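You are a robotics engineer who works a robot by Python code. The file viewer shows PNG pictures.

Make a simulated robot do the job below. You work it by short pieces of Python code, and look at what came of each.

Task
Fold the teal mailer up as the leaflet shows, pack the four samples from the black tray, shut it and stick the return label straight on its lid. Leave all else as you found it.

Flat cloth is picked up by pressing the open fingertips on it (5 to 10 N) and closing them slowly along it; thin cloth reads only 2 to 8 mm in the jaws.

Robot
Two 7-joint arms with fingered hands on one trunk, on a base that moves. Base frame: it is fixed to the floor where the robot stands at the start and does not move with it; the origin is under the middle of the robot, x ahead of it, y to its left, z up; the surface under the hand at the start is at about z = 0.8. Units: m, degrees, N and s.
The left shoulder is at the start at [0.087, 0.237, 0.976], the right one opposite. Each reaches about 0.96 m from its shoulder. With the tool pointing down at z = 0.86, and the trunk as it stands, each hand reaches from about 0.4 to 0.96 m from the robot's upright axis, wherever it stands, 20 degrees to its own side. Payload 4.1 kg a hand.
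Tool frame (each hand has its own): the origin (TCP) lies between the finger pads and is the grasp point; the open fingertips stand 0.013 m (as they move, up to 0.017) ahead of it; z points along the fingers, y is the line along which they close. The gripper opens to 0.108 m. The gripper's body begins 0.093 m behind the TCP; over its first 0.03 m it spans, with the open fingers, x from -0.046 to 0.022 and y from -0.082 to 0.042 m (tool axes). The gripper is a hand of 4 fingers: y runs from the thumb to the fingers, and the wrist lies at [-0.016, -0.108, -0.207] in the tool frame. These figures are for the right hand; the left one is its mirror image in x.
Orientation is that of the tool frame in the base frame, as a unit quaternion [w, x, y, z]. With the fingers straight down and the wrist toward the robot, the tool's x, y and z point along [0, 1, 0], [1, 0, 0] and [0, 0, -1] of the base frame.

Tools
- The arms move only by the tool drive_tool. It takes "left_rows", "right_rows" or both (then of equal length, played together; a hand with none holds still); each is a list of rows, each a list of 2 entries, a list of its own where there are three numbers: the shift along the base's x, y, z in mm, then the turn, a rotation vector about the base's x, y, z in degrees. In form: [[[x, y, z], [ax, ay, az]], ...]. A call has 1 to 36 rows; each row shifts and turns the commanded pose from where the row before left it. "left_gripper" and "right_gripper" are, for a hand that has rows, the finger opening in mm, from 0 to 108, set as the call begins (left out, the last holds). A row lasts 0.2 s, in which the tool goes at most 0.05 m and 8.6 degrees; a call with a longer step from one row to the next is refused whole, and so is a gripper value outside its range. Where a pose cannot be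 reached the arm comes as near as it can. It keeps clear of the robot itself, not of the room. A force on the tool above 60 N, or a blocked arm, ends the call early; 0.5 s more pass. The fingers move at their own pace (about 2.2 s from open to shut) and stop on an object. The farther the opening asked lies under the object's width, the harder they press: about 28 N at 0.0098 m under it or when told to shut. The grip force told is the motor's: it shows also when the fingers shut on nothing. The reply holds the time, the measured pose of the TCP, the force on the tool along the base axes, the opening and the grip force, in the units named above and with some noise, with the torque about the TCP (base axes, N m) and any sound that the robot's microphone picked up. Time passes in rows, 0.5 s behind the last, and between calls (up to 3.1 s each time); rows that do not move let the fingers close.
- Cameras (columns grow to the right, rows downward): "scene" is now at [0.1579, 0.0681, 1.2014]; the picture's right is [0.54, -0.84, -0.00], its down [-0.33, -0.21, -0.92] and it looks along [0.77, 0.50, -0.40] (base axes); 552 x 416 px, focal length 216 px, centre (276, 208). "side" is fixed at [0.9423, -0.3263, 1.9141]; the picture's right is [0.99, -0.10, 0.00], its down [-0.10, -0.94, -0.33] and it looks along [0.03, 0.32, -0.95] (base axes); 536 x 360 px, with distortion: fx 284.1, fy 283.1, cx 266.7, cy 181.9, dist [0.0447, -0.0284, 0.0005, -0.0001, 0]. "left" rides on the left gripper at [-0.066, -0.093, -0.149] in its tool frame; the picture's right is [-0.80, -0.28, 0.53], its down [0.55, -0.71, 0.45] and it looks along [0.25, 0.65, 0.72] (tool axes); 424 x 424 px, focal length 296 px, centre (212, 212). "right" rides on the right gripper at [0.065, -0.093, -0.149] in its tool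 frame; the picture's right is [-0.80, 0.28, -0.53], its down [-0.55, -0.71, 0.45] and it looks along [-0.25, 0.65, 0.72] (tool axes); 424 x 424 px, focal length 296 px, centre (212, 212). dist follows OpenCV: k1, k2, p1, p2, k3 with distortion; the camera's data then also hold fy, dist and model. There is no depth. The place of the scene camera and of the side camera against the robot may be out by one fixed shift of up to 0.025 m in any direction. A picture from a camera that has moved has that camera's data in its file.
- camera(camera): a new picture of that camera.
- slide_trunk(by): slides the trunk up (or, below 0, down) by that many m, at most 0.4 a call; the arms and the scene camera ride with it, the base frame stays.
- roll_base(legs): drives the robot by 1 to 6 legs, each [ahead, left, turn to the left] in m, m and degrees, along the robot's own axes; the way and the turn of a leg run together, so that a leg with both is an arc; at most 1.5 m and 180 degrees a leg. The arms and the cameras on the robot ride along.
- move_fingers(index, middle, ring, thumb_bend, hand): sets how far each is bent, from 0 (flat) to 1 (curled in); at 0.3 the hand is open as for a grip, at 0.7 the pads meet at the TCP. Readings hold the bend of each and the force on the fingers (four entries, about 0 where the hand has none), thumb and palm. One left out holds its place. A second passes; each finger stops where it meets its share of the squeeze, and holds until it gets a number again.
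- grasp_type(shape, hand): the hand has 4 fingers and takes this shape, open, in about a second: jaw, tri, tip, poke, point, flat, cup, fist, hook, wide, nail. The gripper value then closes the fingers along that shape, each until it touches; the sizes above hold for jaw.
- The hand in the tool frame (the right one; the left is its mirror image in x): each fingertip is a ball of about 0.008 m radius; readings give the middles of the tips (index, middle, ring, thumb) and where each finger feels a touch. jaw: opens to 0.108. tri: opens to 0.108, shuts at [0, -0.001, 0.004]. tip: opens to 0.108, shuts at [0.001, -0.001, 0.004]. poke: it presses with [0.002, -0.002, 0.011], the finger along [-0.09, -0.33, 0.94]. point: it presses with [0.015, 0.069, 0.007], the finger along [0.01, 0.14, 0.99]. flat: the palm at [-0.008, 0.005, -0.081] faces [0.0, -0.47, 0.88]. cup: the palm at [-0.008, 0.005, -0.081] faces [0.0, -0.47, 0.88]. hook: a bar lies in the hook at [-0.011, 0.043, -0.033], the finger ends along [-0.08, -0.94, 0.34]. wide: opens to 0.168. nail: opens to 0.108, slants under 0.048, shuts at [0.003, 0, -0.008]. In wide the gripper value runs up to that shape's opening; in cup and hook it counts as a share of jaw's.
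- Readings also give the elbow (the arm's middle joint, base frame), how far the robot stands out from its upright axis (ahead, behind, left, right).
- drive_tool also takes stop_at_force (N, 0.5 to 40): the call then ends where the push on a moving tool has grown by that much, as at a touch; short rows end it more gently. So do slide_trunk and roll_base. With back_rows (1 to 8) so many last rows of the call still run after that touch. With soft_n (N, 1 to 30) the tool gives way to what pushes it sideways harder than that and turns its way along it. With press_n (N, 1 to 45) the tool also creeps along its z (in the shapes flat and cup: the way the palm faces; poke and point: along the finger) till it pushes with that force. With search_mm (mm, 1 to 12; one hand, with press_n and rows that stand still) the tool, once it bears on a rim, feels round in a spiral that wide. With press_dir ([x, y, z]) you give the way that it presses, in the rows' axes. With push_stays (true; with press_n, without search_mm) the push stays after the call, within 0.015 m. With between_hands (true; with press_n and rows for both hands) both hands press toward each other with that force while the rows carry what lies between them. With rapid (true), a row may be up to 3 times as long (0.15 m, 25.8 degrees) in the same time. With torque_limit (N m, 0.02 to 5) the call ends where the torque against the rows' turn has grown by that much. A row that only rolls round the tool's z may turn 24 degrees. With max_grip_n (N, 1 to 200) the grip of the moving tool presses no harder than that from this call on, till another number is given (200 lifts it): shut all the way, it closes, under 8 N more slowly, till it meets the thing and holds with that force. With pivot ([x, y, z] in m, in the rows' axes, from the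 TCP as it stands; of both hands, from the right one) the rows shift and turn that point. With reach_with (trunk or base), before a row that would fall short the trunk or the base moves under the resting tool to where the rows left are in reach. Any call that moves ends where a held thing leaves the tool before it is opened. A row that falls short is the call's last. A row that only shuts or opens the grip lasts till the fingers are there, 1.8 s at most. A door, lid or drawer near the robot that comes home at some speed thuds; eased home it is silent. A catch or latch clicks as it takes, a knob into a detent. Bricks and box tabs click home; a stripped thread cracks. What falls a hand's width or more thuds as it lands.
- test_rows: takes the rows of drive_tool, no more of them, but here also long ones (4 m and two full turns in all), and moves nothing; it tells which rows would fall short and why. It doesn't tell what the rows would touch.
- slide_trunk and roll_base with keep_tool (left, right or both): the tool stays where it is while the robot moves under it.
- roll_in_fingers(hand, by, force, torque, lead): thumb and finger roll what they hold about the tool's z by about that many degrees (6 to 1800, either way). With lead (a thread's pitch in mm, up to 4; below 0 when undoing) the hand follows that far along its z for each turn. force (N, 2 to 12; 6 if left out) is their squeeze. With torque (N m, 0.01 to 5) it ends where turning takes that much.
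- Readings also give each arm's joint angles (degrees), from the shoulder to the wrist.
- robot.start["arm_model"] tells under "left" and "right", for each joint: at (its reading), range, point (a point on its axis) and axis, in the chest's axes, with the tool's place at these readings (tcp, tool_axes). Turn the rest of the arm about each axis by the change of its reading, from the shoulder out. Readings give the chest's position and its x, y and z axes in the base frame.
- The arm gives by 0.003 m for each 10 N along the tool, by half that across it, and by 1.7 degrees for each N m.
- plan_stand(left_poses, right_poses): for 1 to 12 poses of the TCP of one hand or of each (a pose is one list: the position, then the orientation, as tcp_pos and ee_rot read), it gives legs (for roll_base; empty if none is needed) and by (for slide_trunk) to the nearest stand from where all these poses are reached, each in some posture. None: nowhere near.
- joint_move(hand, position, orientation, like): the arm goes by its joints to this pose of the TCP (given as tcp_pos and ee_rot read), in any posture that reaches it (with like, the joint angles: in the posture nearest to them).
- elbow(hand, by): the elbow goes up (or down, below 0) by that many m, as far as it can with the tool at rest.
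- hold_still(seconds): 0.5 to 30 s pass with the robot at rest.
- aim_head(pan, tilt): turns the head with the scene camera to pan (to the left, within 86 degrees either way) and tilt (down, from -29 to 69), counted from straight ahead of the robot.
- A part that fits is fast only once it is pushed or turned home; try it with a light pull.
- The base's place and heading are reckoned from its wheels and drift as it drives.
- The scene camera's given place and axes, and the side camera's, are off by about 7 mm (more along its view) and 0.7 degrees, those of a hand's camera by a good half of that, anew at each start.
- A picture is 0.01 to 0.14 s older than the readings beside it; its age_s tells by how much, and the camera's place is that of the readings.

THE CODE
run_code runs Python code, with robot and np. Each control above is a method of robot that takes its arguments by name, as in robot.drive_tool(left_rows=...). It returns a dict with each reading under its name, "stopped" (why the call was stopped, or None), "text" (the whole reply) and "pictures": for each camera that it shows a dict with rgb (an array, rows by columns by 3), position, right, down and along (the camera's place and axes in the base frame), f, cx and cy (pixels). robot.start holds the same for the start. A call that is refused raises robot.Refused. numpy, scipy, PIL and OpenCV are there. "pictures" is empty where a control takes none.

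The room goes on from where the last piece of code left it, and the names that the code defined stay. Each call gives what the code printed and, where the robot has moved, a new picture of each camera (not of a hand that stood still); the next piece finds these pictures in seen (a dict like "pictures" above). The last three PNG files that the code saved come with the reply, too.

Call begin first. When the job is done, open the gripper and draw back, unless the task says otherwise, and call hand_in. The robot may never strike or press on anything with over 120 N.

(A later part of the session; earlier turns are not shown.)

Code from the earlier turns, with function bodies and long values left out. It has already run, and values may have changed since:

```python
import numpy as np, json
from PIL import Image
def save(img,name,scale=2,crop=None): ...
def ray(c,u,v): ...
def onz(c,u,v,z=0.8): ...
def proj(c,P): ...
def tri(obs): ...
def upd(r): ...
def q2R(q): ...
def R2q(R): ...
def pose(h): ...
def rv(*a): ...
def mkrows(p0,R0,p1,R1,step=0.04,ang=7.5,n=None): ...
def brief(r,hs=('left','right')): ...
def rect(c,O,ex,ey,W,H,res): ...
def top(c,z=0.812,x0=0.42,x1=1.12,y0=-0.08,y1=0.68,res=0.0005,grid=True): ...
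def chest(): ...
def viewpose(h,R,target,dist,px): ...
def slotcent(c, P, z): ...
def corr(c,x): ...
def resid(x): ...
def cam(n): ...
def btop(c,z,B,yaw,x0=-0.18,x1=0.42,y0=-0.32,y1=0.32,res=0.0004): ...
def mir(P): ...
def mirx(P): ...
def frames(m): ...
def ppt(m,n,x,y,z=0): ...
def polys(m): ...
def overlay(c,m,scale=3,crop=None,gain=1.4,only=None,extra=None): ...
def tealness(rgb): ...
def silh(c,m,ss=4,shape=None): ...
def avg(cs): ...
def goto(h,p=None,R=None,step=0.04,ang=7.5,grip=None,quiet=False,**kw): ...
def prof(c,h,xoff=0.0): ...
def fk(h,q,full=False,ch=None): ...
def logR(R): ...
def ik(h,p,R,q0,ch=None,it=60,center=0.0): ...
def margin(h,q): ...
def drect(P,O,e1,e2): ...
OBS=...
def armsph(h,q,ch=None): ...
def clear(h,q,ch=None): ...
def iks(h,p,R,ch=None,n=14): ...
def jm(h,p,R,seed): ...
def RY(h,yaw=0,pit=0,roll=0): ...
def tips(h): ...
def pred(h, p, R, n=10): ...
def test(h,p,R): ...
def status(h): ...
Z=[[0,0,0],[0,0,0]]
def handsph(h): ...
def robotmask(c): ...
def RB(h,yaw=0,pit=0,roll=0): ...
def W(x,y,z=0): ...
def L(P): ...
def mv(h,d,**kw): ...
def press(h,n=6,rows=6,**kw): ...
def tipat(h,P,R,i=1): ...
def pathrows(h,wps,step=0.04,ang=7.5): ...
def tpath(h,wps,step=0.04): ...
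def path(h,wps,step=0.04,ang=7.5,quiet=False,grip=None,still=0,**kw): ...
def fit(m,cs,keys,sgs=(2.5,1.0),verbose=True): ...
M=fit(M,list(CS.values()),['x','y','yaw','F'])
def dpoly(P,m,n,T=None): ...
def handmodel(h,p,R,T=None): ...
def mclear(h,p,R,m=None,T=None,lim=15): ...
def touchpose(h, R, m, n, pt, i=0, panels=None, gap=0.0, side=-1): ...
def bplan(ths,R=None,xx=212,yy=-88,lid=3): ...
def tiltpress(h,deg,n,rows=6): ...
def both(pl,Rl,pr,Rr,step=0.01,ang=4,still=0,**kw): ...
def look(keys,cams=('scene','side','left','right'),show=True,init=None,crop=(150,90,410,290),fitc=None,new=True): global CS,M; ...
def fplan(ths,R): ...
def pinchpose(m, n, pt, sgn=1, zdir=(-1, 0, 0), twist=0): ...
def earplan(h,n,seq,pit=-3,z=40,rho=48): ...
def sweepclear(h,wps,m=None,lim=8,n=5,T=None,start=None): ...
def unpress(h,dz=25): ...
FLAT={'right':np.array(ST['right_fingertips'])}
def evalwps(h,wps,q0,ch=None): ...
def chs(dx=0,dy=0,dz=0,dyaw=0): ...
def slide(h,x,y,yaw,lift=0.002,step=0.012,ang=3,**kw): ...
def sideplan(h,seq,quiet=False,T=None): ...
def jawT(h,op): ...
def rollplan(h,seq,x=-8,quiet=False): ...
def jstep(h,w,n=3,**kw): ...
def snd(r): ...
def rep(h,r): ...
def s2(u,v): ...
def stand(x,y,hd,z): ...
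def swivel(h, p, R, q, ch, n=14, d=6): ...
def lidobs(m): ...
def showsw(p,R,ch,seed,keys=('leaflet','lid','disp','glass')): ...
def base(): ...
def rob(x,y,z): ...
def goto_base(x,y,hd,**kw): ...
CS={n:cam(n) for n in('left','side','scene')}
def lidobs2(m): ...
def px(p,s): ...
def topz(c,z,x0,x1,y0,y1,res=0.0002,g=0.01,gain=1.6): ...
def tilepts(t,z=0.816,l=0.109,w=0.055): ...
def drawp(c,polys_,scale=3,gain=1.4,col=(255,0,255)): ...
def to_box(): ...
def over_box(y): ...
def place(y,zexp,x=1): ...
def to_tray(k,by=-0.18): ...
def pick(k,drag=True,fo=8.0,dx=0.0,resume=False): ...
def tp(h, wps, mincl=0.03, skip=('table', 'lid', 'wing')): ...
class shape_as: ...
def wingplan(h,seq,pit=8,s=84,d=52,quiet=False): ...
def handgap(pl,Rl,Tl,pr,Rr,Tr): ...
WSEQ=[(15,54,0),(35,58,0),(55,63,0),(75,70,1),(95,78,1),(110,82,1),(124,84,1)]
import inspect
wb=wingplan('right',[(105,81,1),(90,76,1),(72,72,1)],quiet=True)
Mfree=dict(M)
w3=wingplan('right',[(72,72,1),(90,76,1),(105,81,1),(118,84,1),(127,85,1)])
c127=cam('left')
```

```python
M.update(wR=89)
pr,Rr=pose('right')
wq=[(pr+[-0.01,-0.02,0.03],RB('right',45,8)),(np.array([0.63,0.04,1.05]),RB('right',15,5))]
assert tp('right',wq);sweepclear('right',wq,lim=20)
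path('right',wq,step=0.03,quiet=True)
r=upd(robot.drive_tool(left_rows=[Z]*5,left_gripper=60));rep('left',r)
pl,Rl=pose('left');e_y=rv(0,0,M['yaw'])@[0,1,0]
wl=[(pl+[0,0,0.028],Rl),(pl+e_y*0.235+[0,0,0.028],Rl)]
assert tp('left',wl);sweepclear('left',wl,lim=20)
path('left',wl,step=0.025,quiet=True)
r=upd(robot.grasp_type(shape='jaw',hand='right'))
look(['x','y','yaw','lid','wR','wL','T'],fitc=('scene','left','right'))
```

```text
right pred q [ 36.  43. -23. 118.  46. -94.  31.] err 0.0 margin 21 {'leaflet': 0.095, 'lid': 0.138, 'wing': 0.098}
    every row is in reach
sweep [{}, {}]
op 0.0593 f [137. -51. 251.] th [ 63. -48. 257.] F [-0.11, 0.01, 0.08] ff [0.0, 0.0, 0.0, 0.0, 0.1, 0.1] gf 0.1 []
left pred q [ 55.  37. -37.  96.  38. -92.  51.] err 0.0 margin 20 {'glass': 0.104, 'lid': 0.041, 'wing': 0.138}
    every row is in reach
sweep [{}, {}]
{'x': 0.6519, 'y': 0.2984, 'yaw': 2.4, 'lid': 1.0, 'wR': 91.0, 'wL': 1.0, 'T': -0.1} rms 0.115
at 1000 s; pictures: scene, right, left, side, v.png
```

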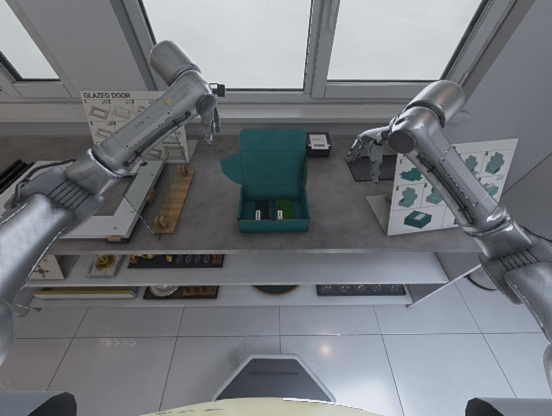

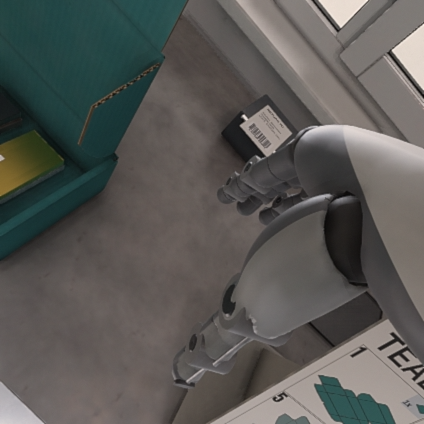

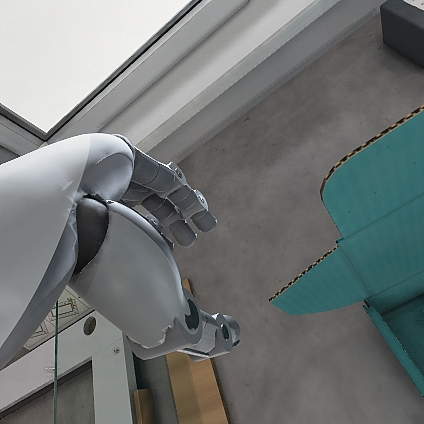

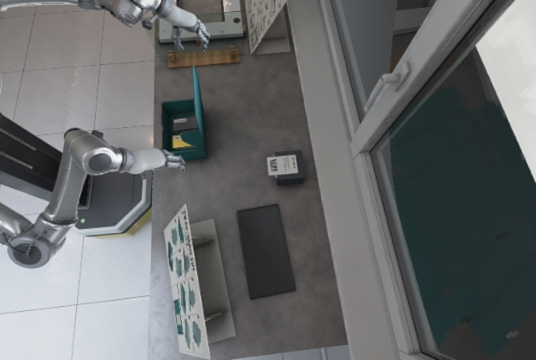

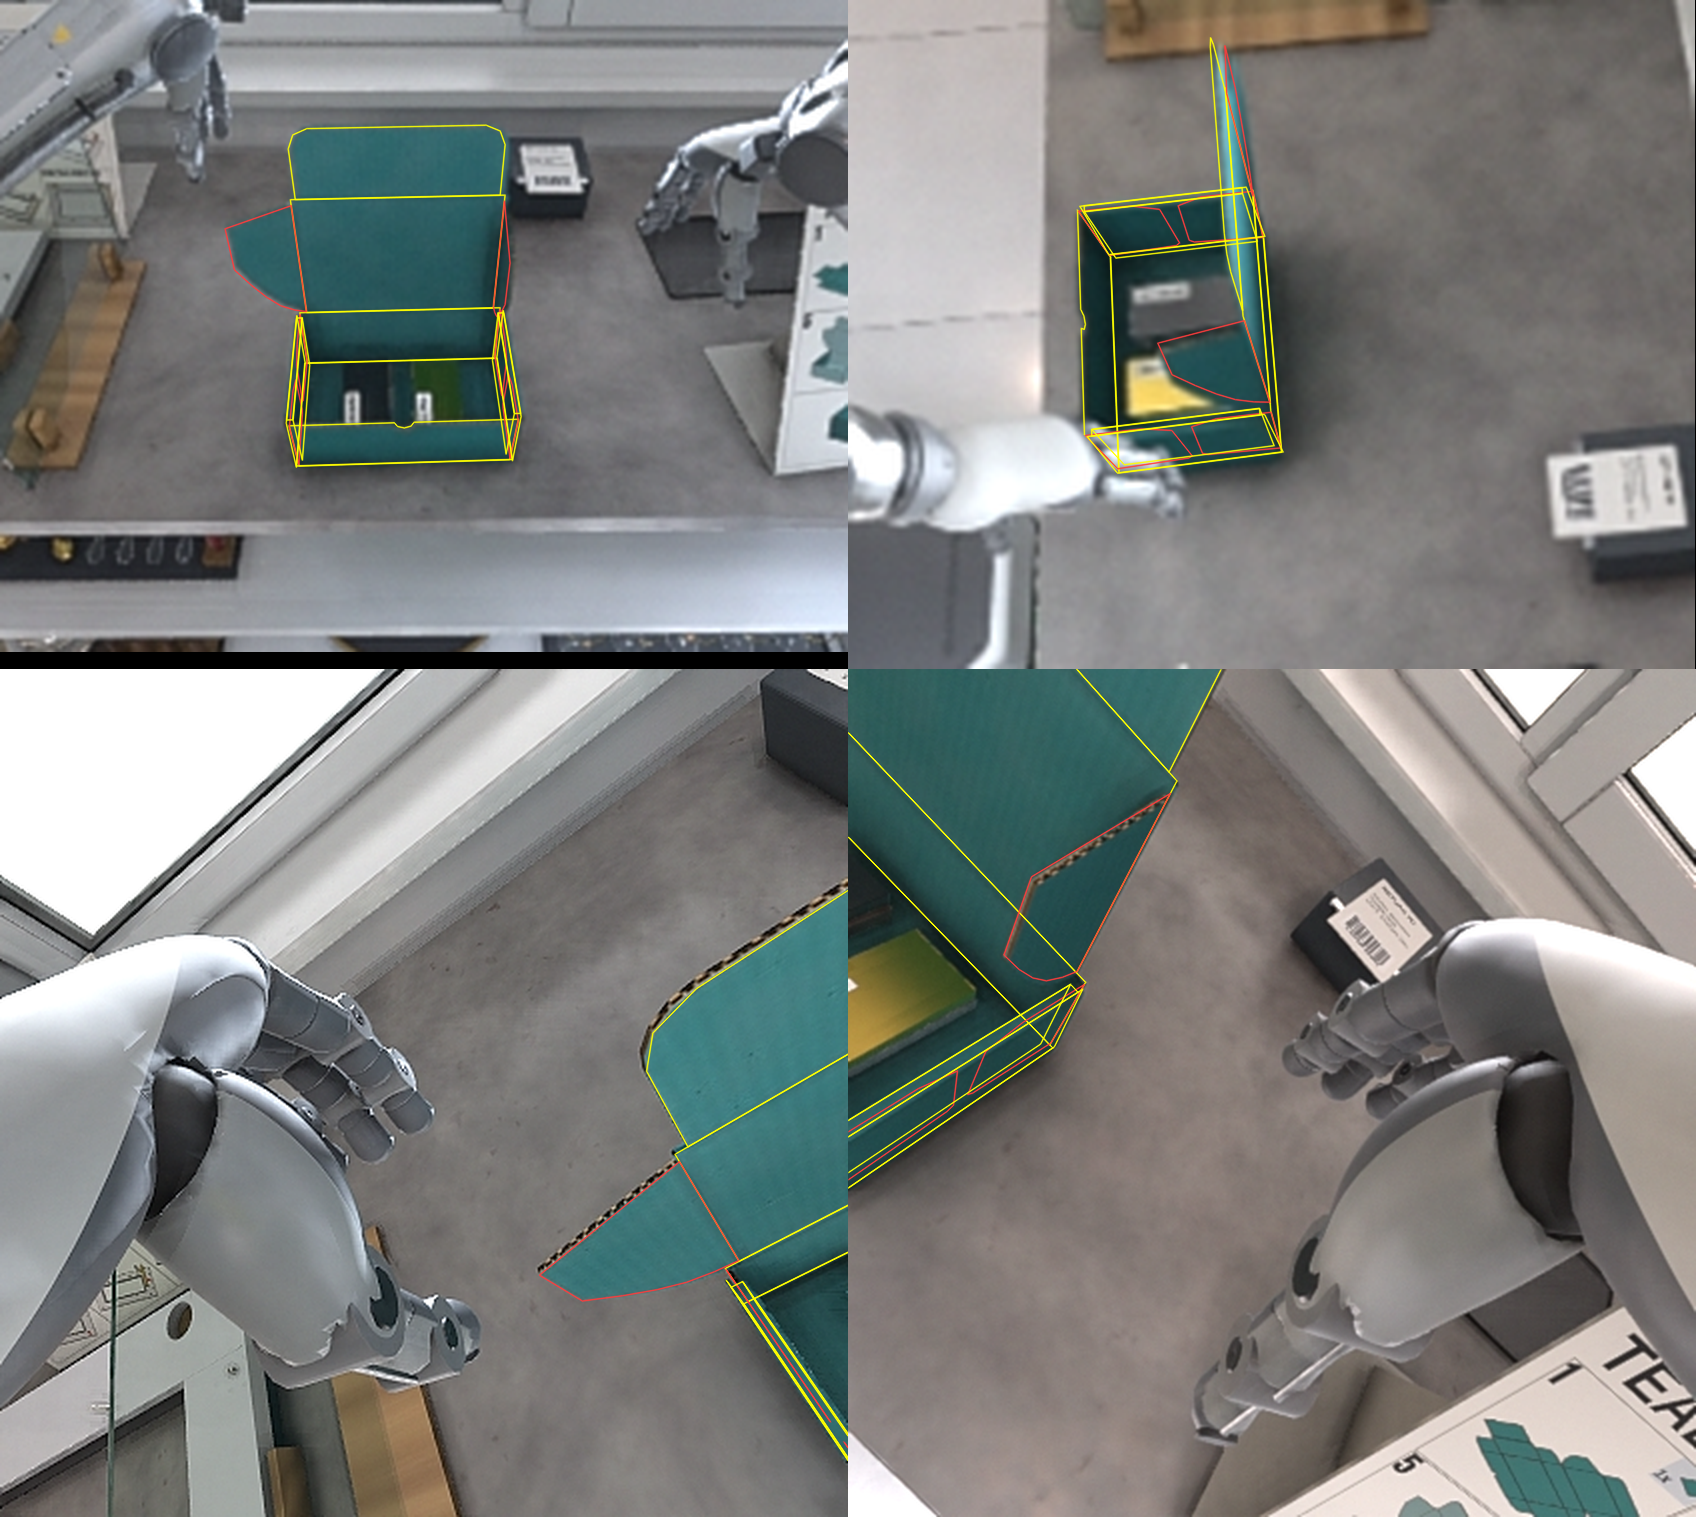

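```python
M.update(lid=0.5,T=0.5,wL=0,wR=90)
OBS.update(lidobs2(M))
pp,Rp=pinchpose(M,'T',(333,50),1)
wq=[(pp-e_y*0.235+[0,0,0.028],Rp),(pp+[0,0,0.028],Rp),(pp,Rp)]
print(tp('right',wq));sweepclear('right',wq,T=jawT('right',60),lim=25)
with shape_as('left',FLAT['left']):
    (p0,R0),=wingplan('left',[(-12,52,0)],pit=14)
    pm=wingplan('left',[(2,53,0)],pit=11)
    wl=wingplan('left',WSEQ[:4])+wingplan('left',[(90,76,1),(105,81,1),(118,84,1),(127,85,1)])
    pre=[(np.array([0.75,0.535,1.07]),RB('left',25,10)),(p0+[0,0.03,0.04],R0),(p0+[0,0.02,0.0],R0)]
    print(p0)
    print(tp('left',pre+pm+wl));sweepclear('left',pre,lim=30)
    for p,R in pre+wl: print(p.round(3),handgap(p,R,FLAT['left'],pp,Rp,jawT('right',2)))
```

```text
right pred q [ 66.   7. -43.  73.  25. -91.  54.] err 0.0 margin 19 {'leaflet': 0.135, 'lid': 0.015, 'wing': 0.11}
    every row is in reach
True
sweep [{}, {}, {}]
-12 [142. 152. 162.] {'wL': ('Tt', 0)}
2 [109. 162. 165.] {'wL': ('Id', 0)}
15 [ 95. 165. 166.] {'wL': ('Id', 0)}
35 [ 71. 160. 168.] {'wL': ('Id', 0)}
55 [ 53. 147. 169.] {'wL': ('It', 0)}
75 [ 43. 132. 170.] {'wL': ('Mt', 0)}
90 [ 38. 119. 170.] {'wL': ('Mt', 0)}
105 [ 38. 105. 170.] {'wL': ('Mt', 0)}
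118 [ 40.  94. 170.] {'wL': ('Rt', 0)}
127 [ 40.  90. 170.] {'wL': ('Rt', 0)}
[0.7302 0.542  0.9659]
left pred q [ 48.  44. -38.  91.  82. -81. -40.] err 0.0001 margin 26 {'glass': 0.057, 'lid': 0.06, 'wing': 0.034}
    every row is in reach
True
sweep [{}, {}, {'wL': ('Tt', 24)}]
[0.75  0.535 1.07 ] (0.037, 'cam', 'cam')
[0.73  0.572 1.006] (0.111, 'Id', 'Id')
[0.73  0.562 0.966] (0.113, 'Id', 'It')
[0.686 0.555 0.959] (0.106, 'Id', 'It')
[0.669 0.552 0.961] (0.107, 'Id', 'It')
[0.66  0.543 0.962] (0.103, 'Id', 'It')
[0.634 0.537 0.965] (0.103, 'Rd', 'It')
[0.642 0.528 0.965] (0.091, 'Rd', 'It')
[0.652 0.518 0.965] (0.078, 'Rd', 'It')
[0.66  0.508 0.965] (0.067, 'Rd', 'Tt')
[0.663 0.505 0.965] (0.063, 'Rd', 'Tt')
at 1000 s; pictures: scene, side
```

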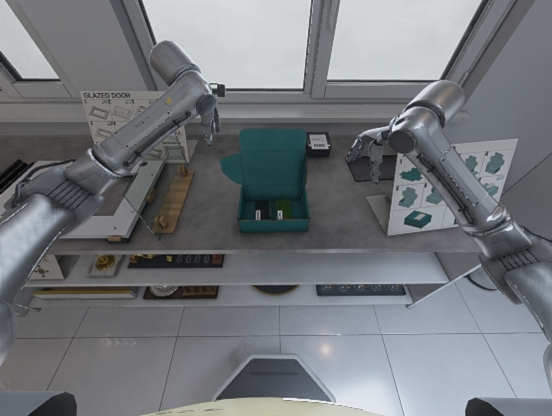

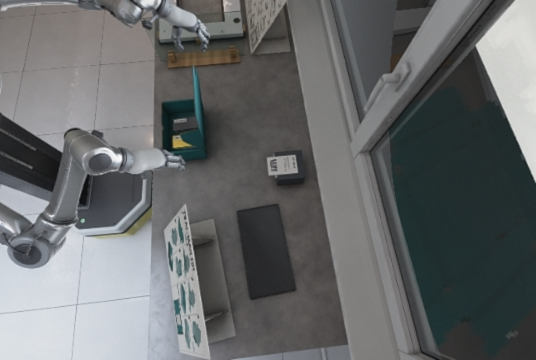

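```python
print(OBS['glass'])
a,u,v=[np.array(x) for x in OBS['glass']]
G=[[a,a+u,a+u+v,a+v]]
i1=drawp(CS['scene'],G,4);i2=drawp(CS['left'],G,2)
i1=np.array(i1);i2=np.array(i2)
Image.fromarray(np.hstack([i1[350:1198,250:1098],i2])).save('a.png')
```

```text
(array([0.545, 0.69 , 0.8  ]), array([0.41 , 0.005, 0.   ]), array([0.  , 0.  , 0.25]))
at 1000 s; pictures: a.png
```

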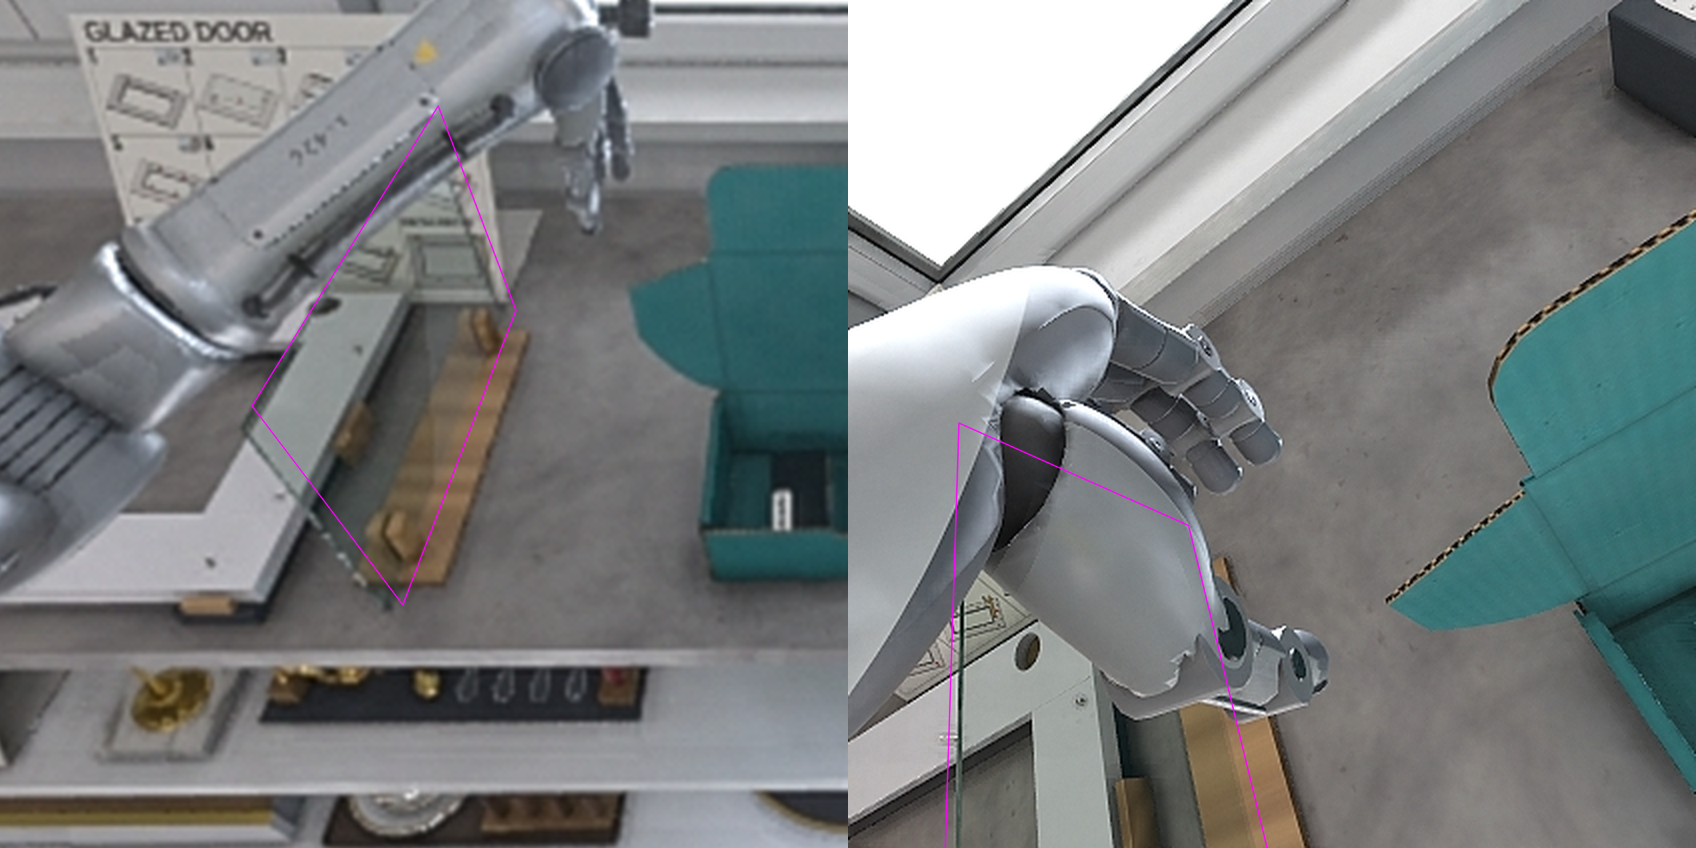

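```python
r=upd(robot.grasp_type(shape='flat',hand='left'))
assert tp('left',pre)
path('left',pre,step=0.025);status('left')
assert tp('right',wq)
path('right',wq[:1],step=0.03,grip=60,quiet=True)
path('right',wq[1:],step=0.02,still=2)
print(handgap(*pose('left'),None,*pose('right'),None))
look(None)
```

```text
left pred q [ 52.  42. -39.  79.  69. -78. -15.] err 0.0 margin 26 {'glass': 0.071, 'lid': 0.089, 'wing': 0.044}
    every row is in reach
left p [0.7316 0.5607 0.9663] F [0.4, 0.1, -1.7] op 0.0001 gf 0.0 ff [0.0, 0.1, 0.0, 0.0, 0.0, 0.1]
  TXT: left joints allow a turn about the tool's z of: [50.0, -110.0]
  err mm [ 1.4 -1.3  0.4] deg [-0.4 -0.   0. ] meanF None touch None
left q [51.4, 42.0, -37.5, 80.1, 68.1, -78.8, -14.8] elb [0.3803, 0.7258, 1.1486] {'glass': 0.07, 'rack': 0.226, 'leaflet': 0.6, 'leaflet2': 0.315, 'window': 0.376, 'table': 0.224, 'disp': 0.462, 'lid': 0.095, 'wing': 0.043}
right pred q [ 66.   7. -43.  73.  25. -91.  54.] err 0.0 margin 19 {'leaflet': 0.136, 'lid': 0.015, 'wing': 0.11}
    every row is in reach
right p [0.7482 0.3532 1.0582] F [0.0, -0.1, 0.4] op 0.0586 gf 0.1 ff [0.0, 0.1, 0.1, 0.0, 0.0, 0.1]
  TXT: right joints allow a turn about the tool's z of: [60.0, -90.0]
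  err mm [-0.6  0.6  0.9] deg [ 0.  -0.   0.3] meanF [0.16, -0.01, -0.06] touch None
(0.104, 'Id', 'It')
at 1011 s; pictures: scene, right, left, side, v.png
```

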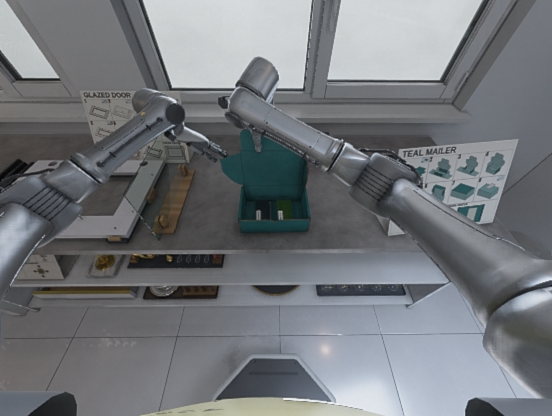

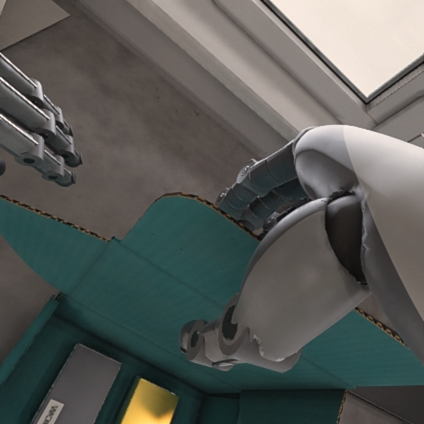

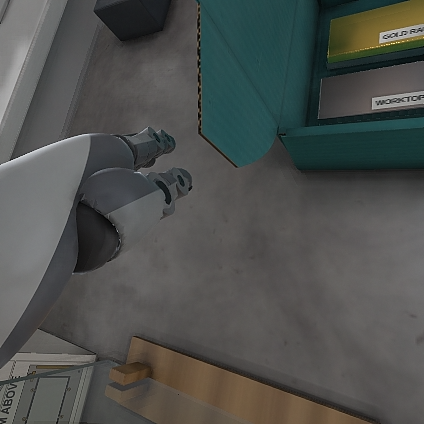

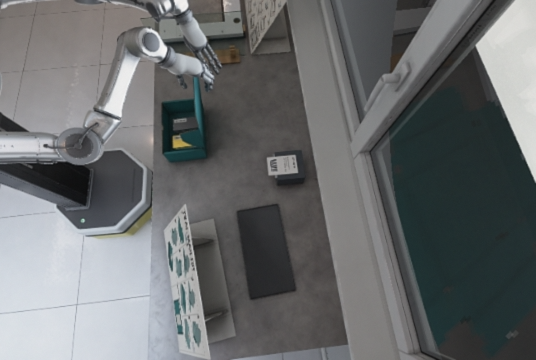

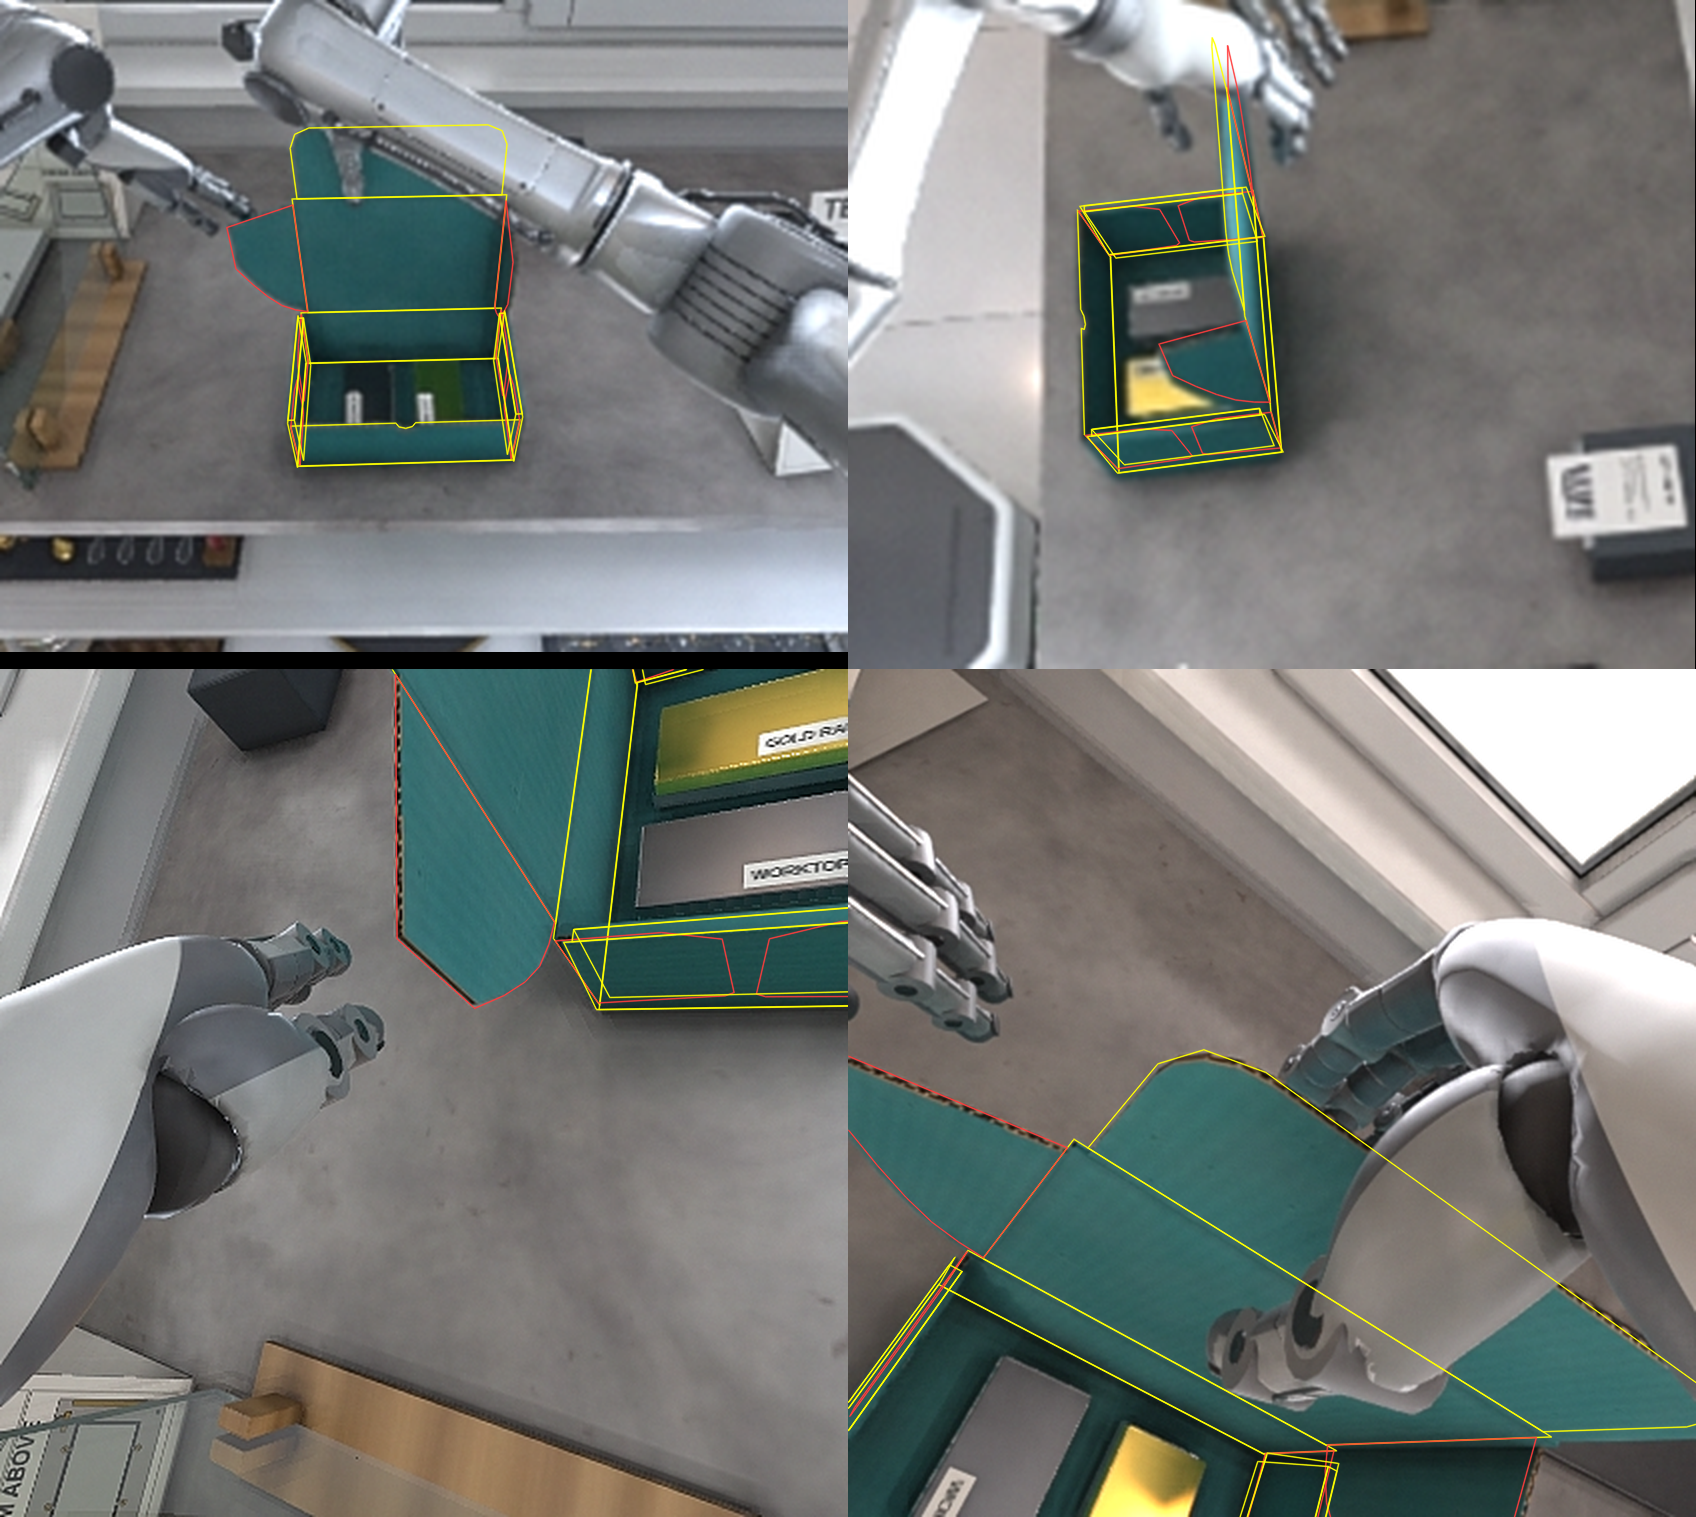

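```python
r=upd(robot.drive_tool(right_rows=[Z]*9,right_gripper=0,max_grip_n=24));rep('right',r)
Mfree=dict(M)
pm=wingplan('left',[(2,53,0)],pit=11,quiet=True);wl=wingplan('left',WSEQ[:4],quiet=True)
assert tp('left',[(p0+[0,0.006,0],R0)]+pm+wl)
r=path('left',[(p0+[0,0.006,0],R0)]+pm+wl,step=0.006,ang=3,stop_at_force=6,still=2)
print('R',r.get('right_mean force'));status('left')
M.update(wL=74)
look(None)
```

```text
op 0.0003 f [101.  51. 254.] th [ 88.  51. 256.] F [0.23, -0.41, 0.44] ff [13.1, 6.4, 3.3, 0.0, 22.5, 0.0] gf 24.0 []
left pred q [ 41.  50. -35. 102.  76. -77. -23.] err 0.0003 margin 37 {'glass': 0.053, 'lid': 0.083, 'wing': 0.034}
    every row is in reach
left p [0.6369 0.5382 0.9667] F [1.3, 1.7, -0.7] op 0.0001 gf 0.0 ff [1.5, 0.1, 0.1, 0.1, 0.1, 0.0]
  TXT: left joints allow a turn about the tool's z of: [120.0, -110.0]
  err mm [ 1.9 -0.8  1.5] deg [0.3 0.1 0. ] meanF [1.4, 1.53, -0.21] touch [[-0.0188, 0.1099, -0.0246], None, None, None]
R [-1.57, -2.14, -0.21]
left q [41.2, 49.9, -34.7, 102.5, 75.9, -77.5, -22.2] elb [0.3191, 0.7847, 1.1308] {'glass': 0.07, 'rack': 0.239, 'leaflet': 0.578, 'leaflet2': 0.409, 'window': 0.481, 'table': 0.227, 'disp': 0.501, 'lid': 0.103, 'wing': 0.069}
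at 1021 s; pictures: scene, right, left, side, v.png
```

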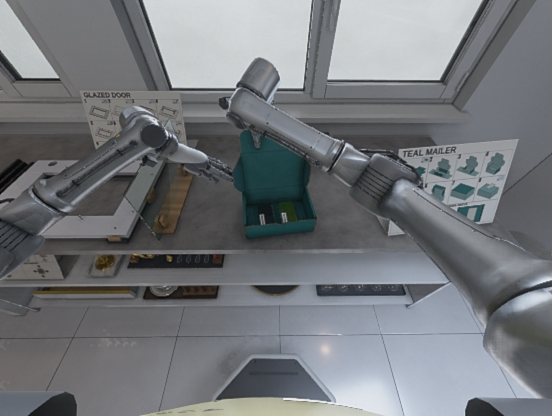

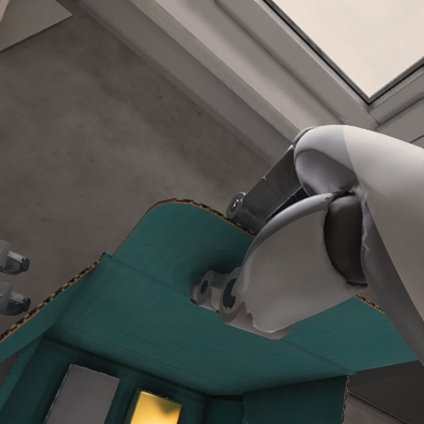

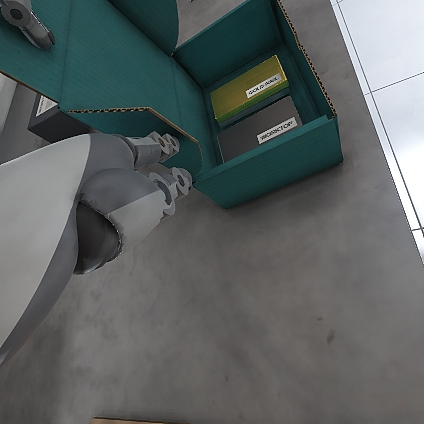

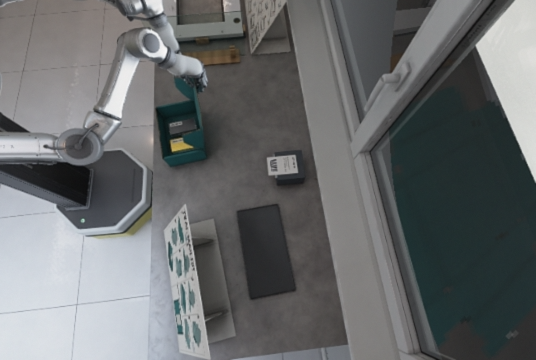

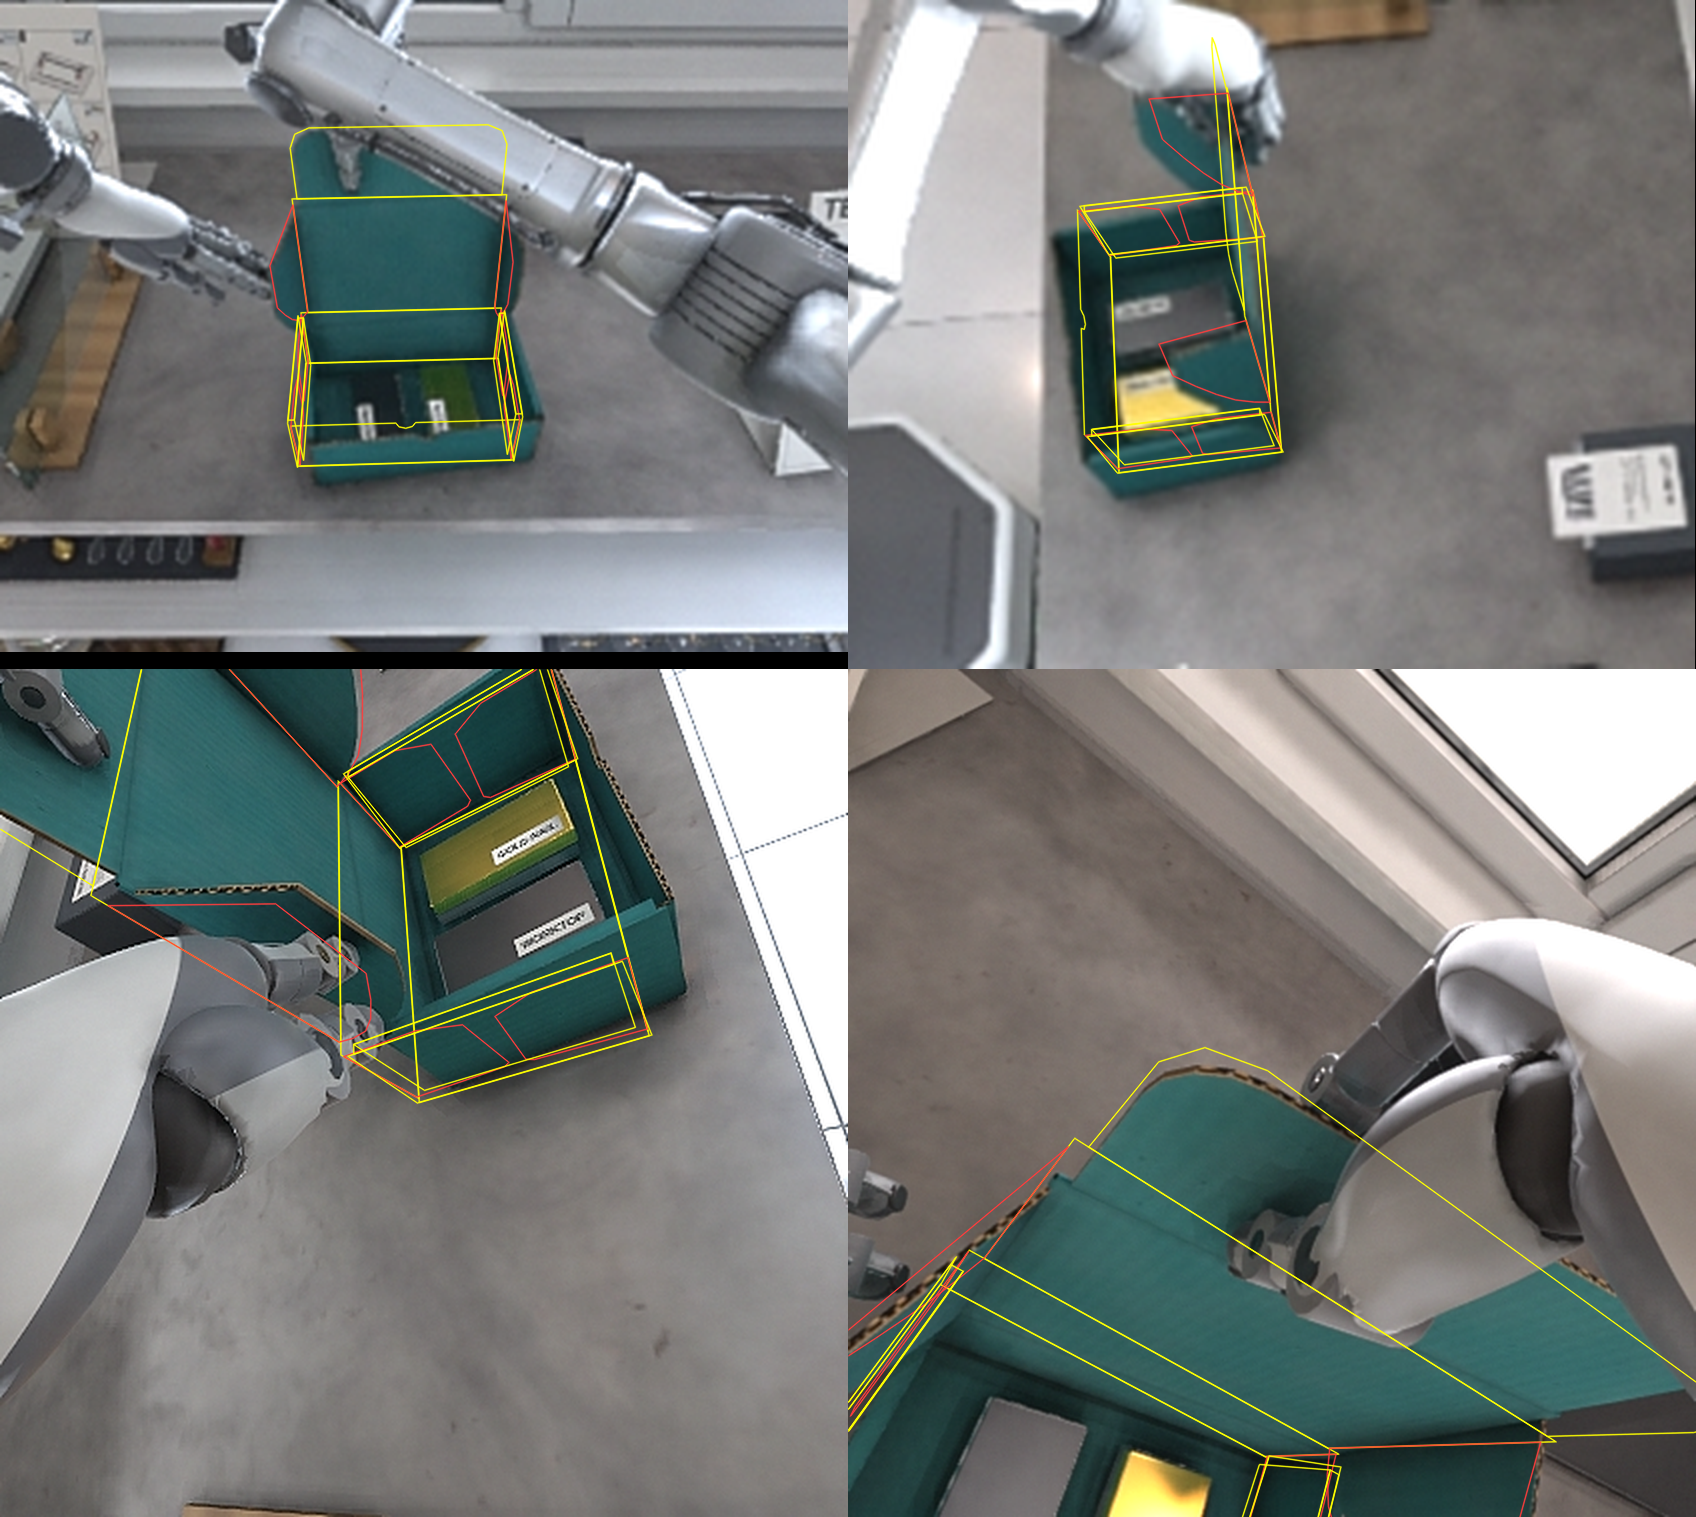

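```python
look(['x','y','yaw','lid','wL','T'],init={'x':0.638,'y':0.284,'yaw':7.2,'lid':-3,'T':0,'wL':66},fitc=('scene','left','right'),new=False)
```

```text
{'x': 0.6388, 'y': 0.2845, 'yaw': 8.2, 'lid': -5.4, 'wL': 69.5, 'T': 3.0} rms 0.097
at 1021 s; pictures: v.png
```

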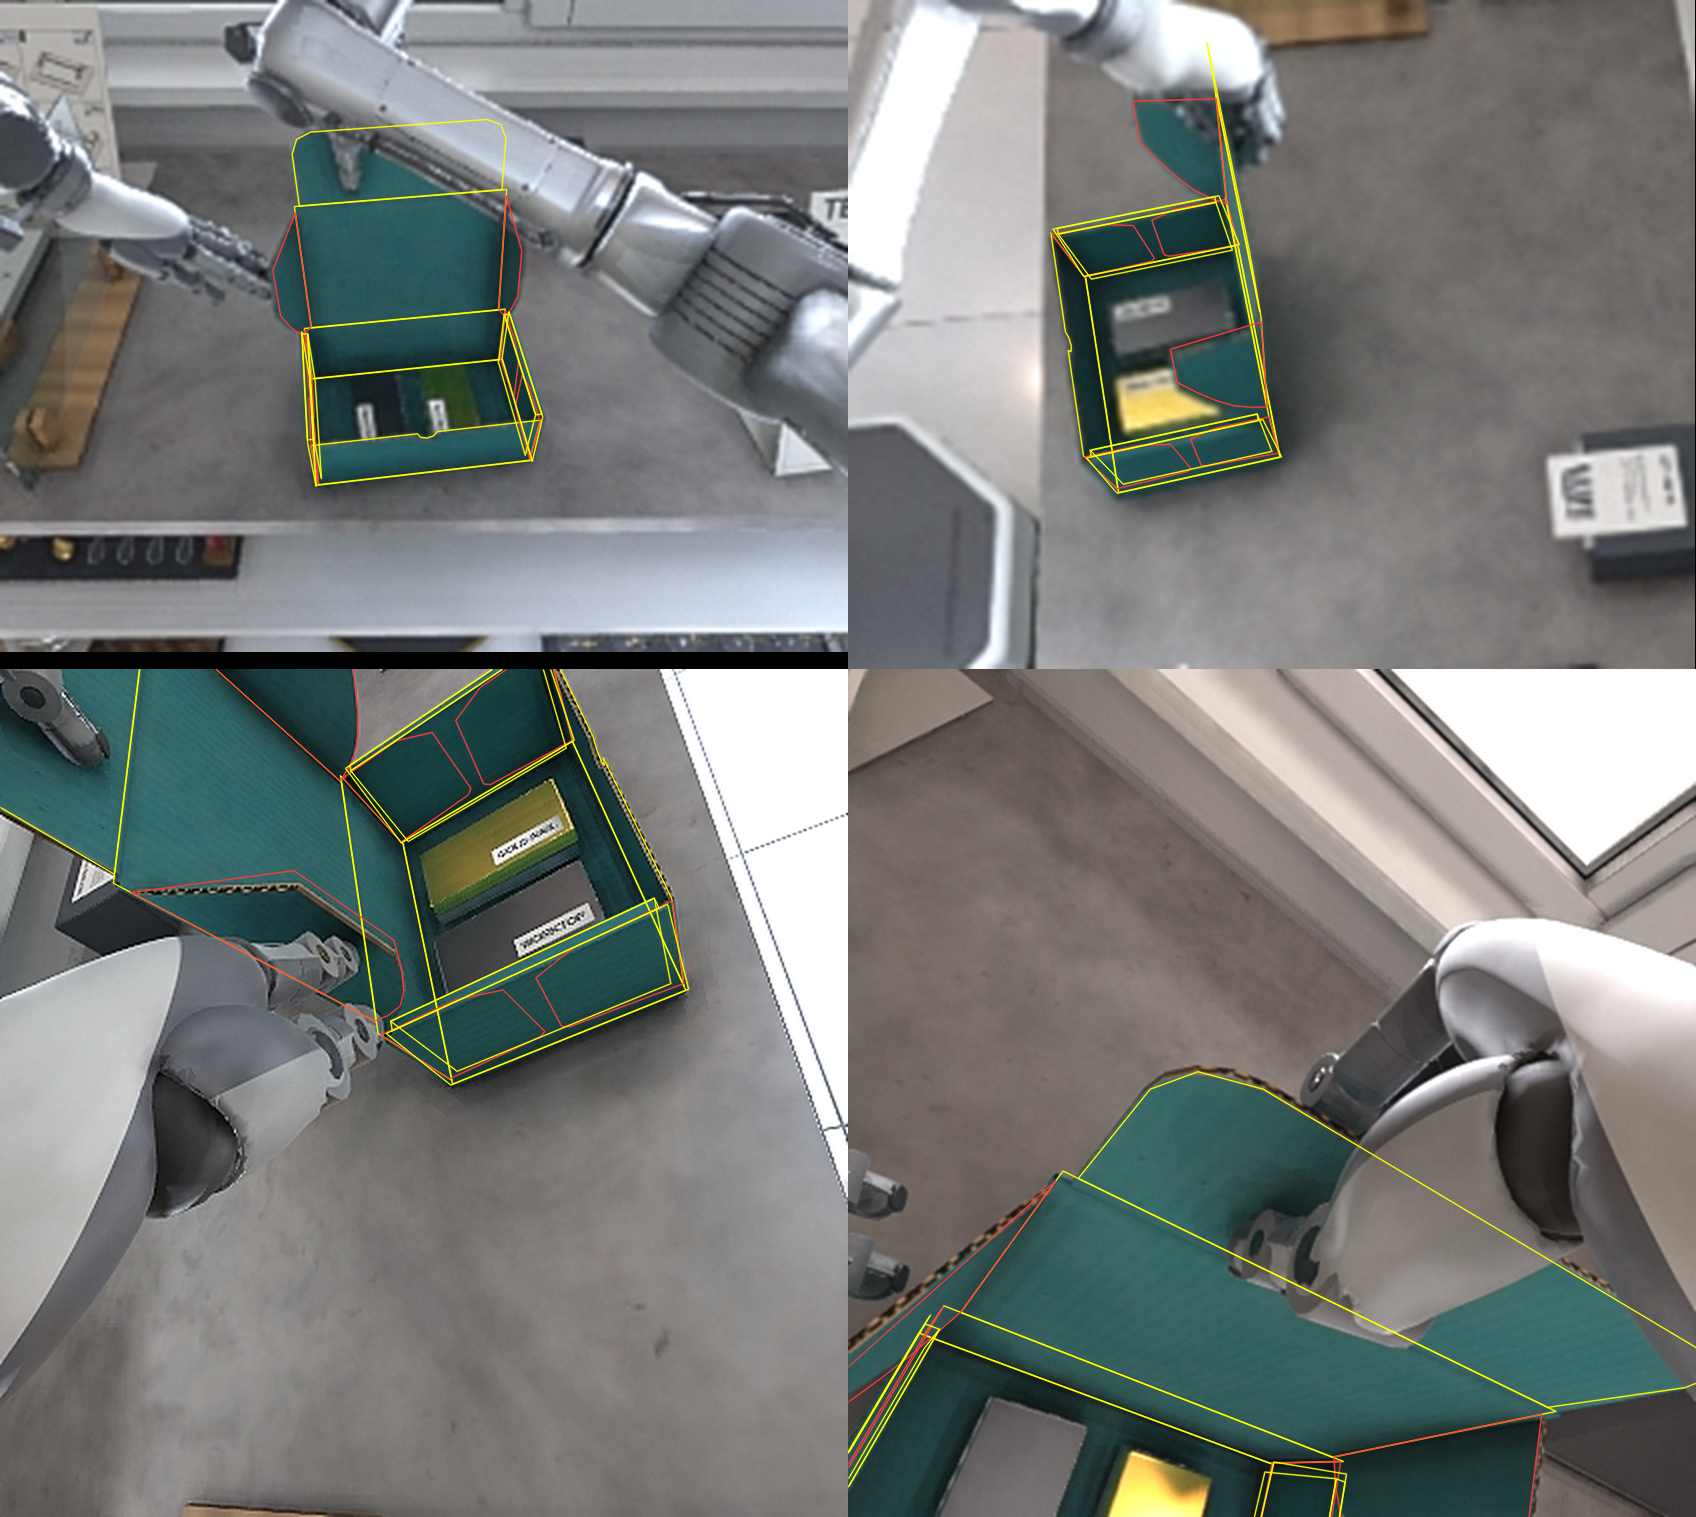

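```python
M.update(wL=65)
w2=wingplan('left',[(78,74,1),(92,80,1),(108,85,1)])
for p,R in w2:print(handgap(p,R,None,*pose('right'),None))
assert tp('left',w2)
r=path('left',w2,step=0.006,ang=3,stop_at_force=6,still=2)
print('R',r.get('right_mean force'))
look(['x','y','yaw','lid','wL','T'],init={'wL':108},fitc=('scene','left','right'))
```

```text
78 [ 51. 130. 174.] {'wL': ('Mt', 0)}
92 [ 47. 117. 175.] {'wL': ('Mt', 0)}
108 [ 47. 103. 175.] {'wL': ('Mt', 0)}
(0.097, 'Rd', 'Td')
(0.084, 'Rd', 'Td')
(0.07, 'Rd', 'Tt')
left pred q [ 45.  47. -37. 101.  79. -79. -29.] err 0.0 margin 36 {'glass': 0.072, 'lid': 0.08, 'wing': 0.067}
    every row is in reach
left p [0.6322 0.5028 0.9695] F [-1.1, 1.5, 0.5] op 0.1034 gf 0.0 ff [0.0, 1.6, 0.0, 0.1, 0.0, 0.0]
  TXT: left joints allow a turn about the tool's z of: [90.0, -110.0]
  err mm [-0.9  0.4 -0.4] deg [-0.3  0.1  0.2] meanF [-0.05, 1.72, -0.22] touch [None, [0.0147, 0.1233, -0.02], None, None]
R [-0.27, -1.83, 0.28]
{'x': 0.6419, 'y': 0.2863, 'yaw': 8.0, 'lid': -4.1, 'wL': 111.6, 'T': 3.3} rms 0.084
at 1024 s; pictures: scene, left, side, v.png
```

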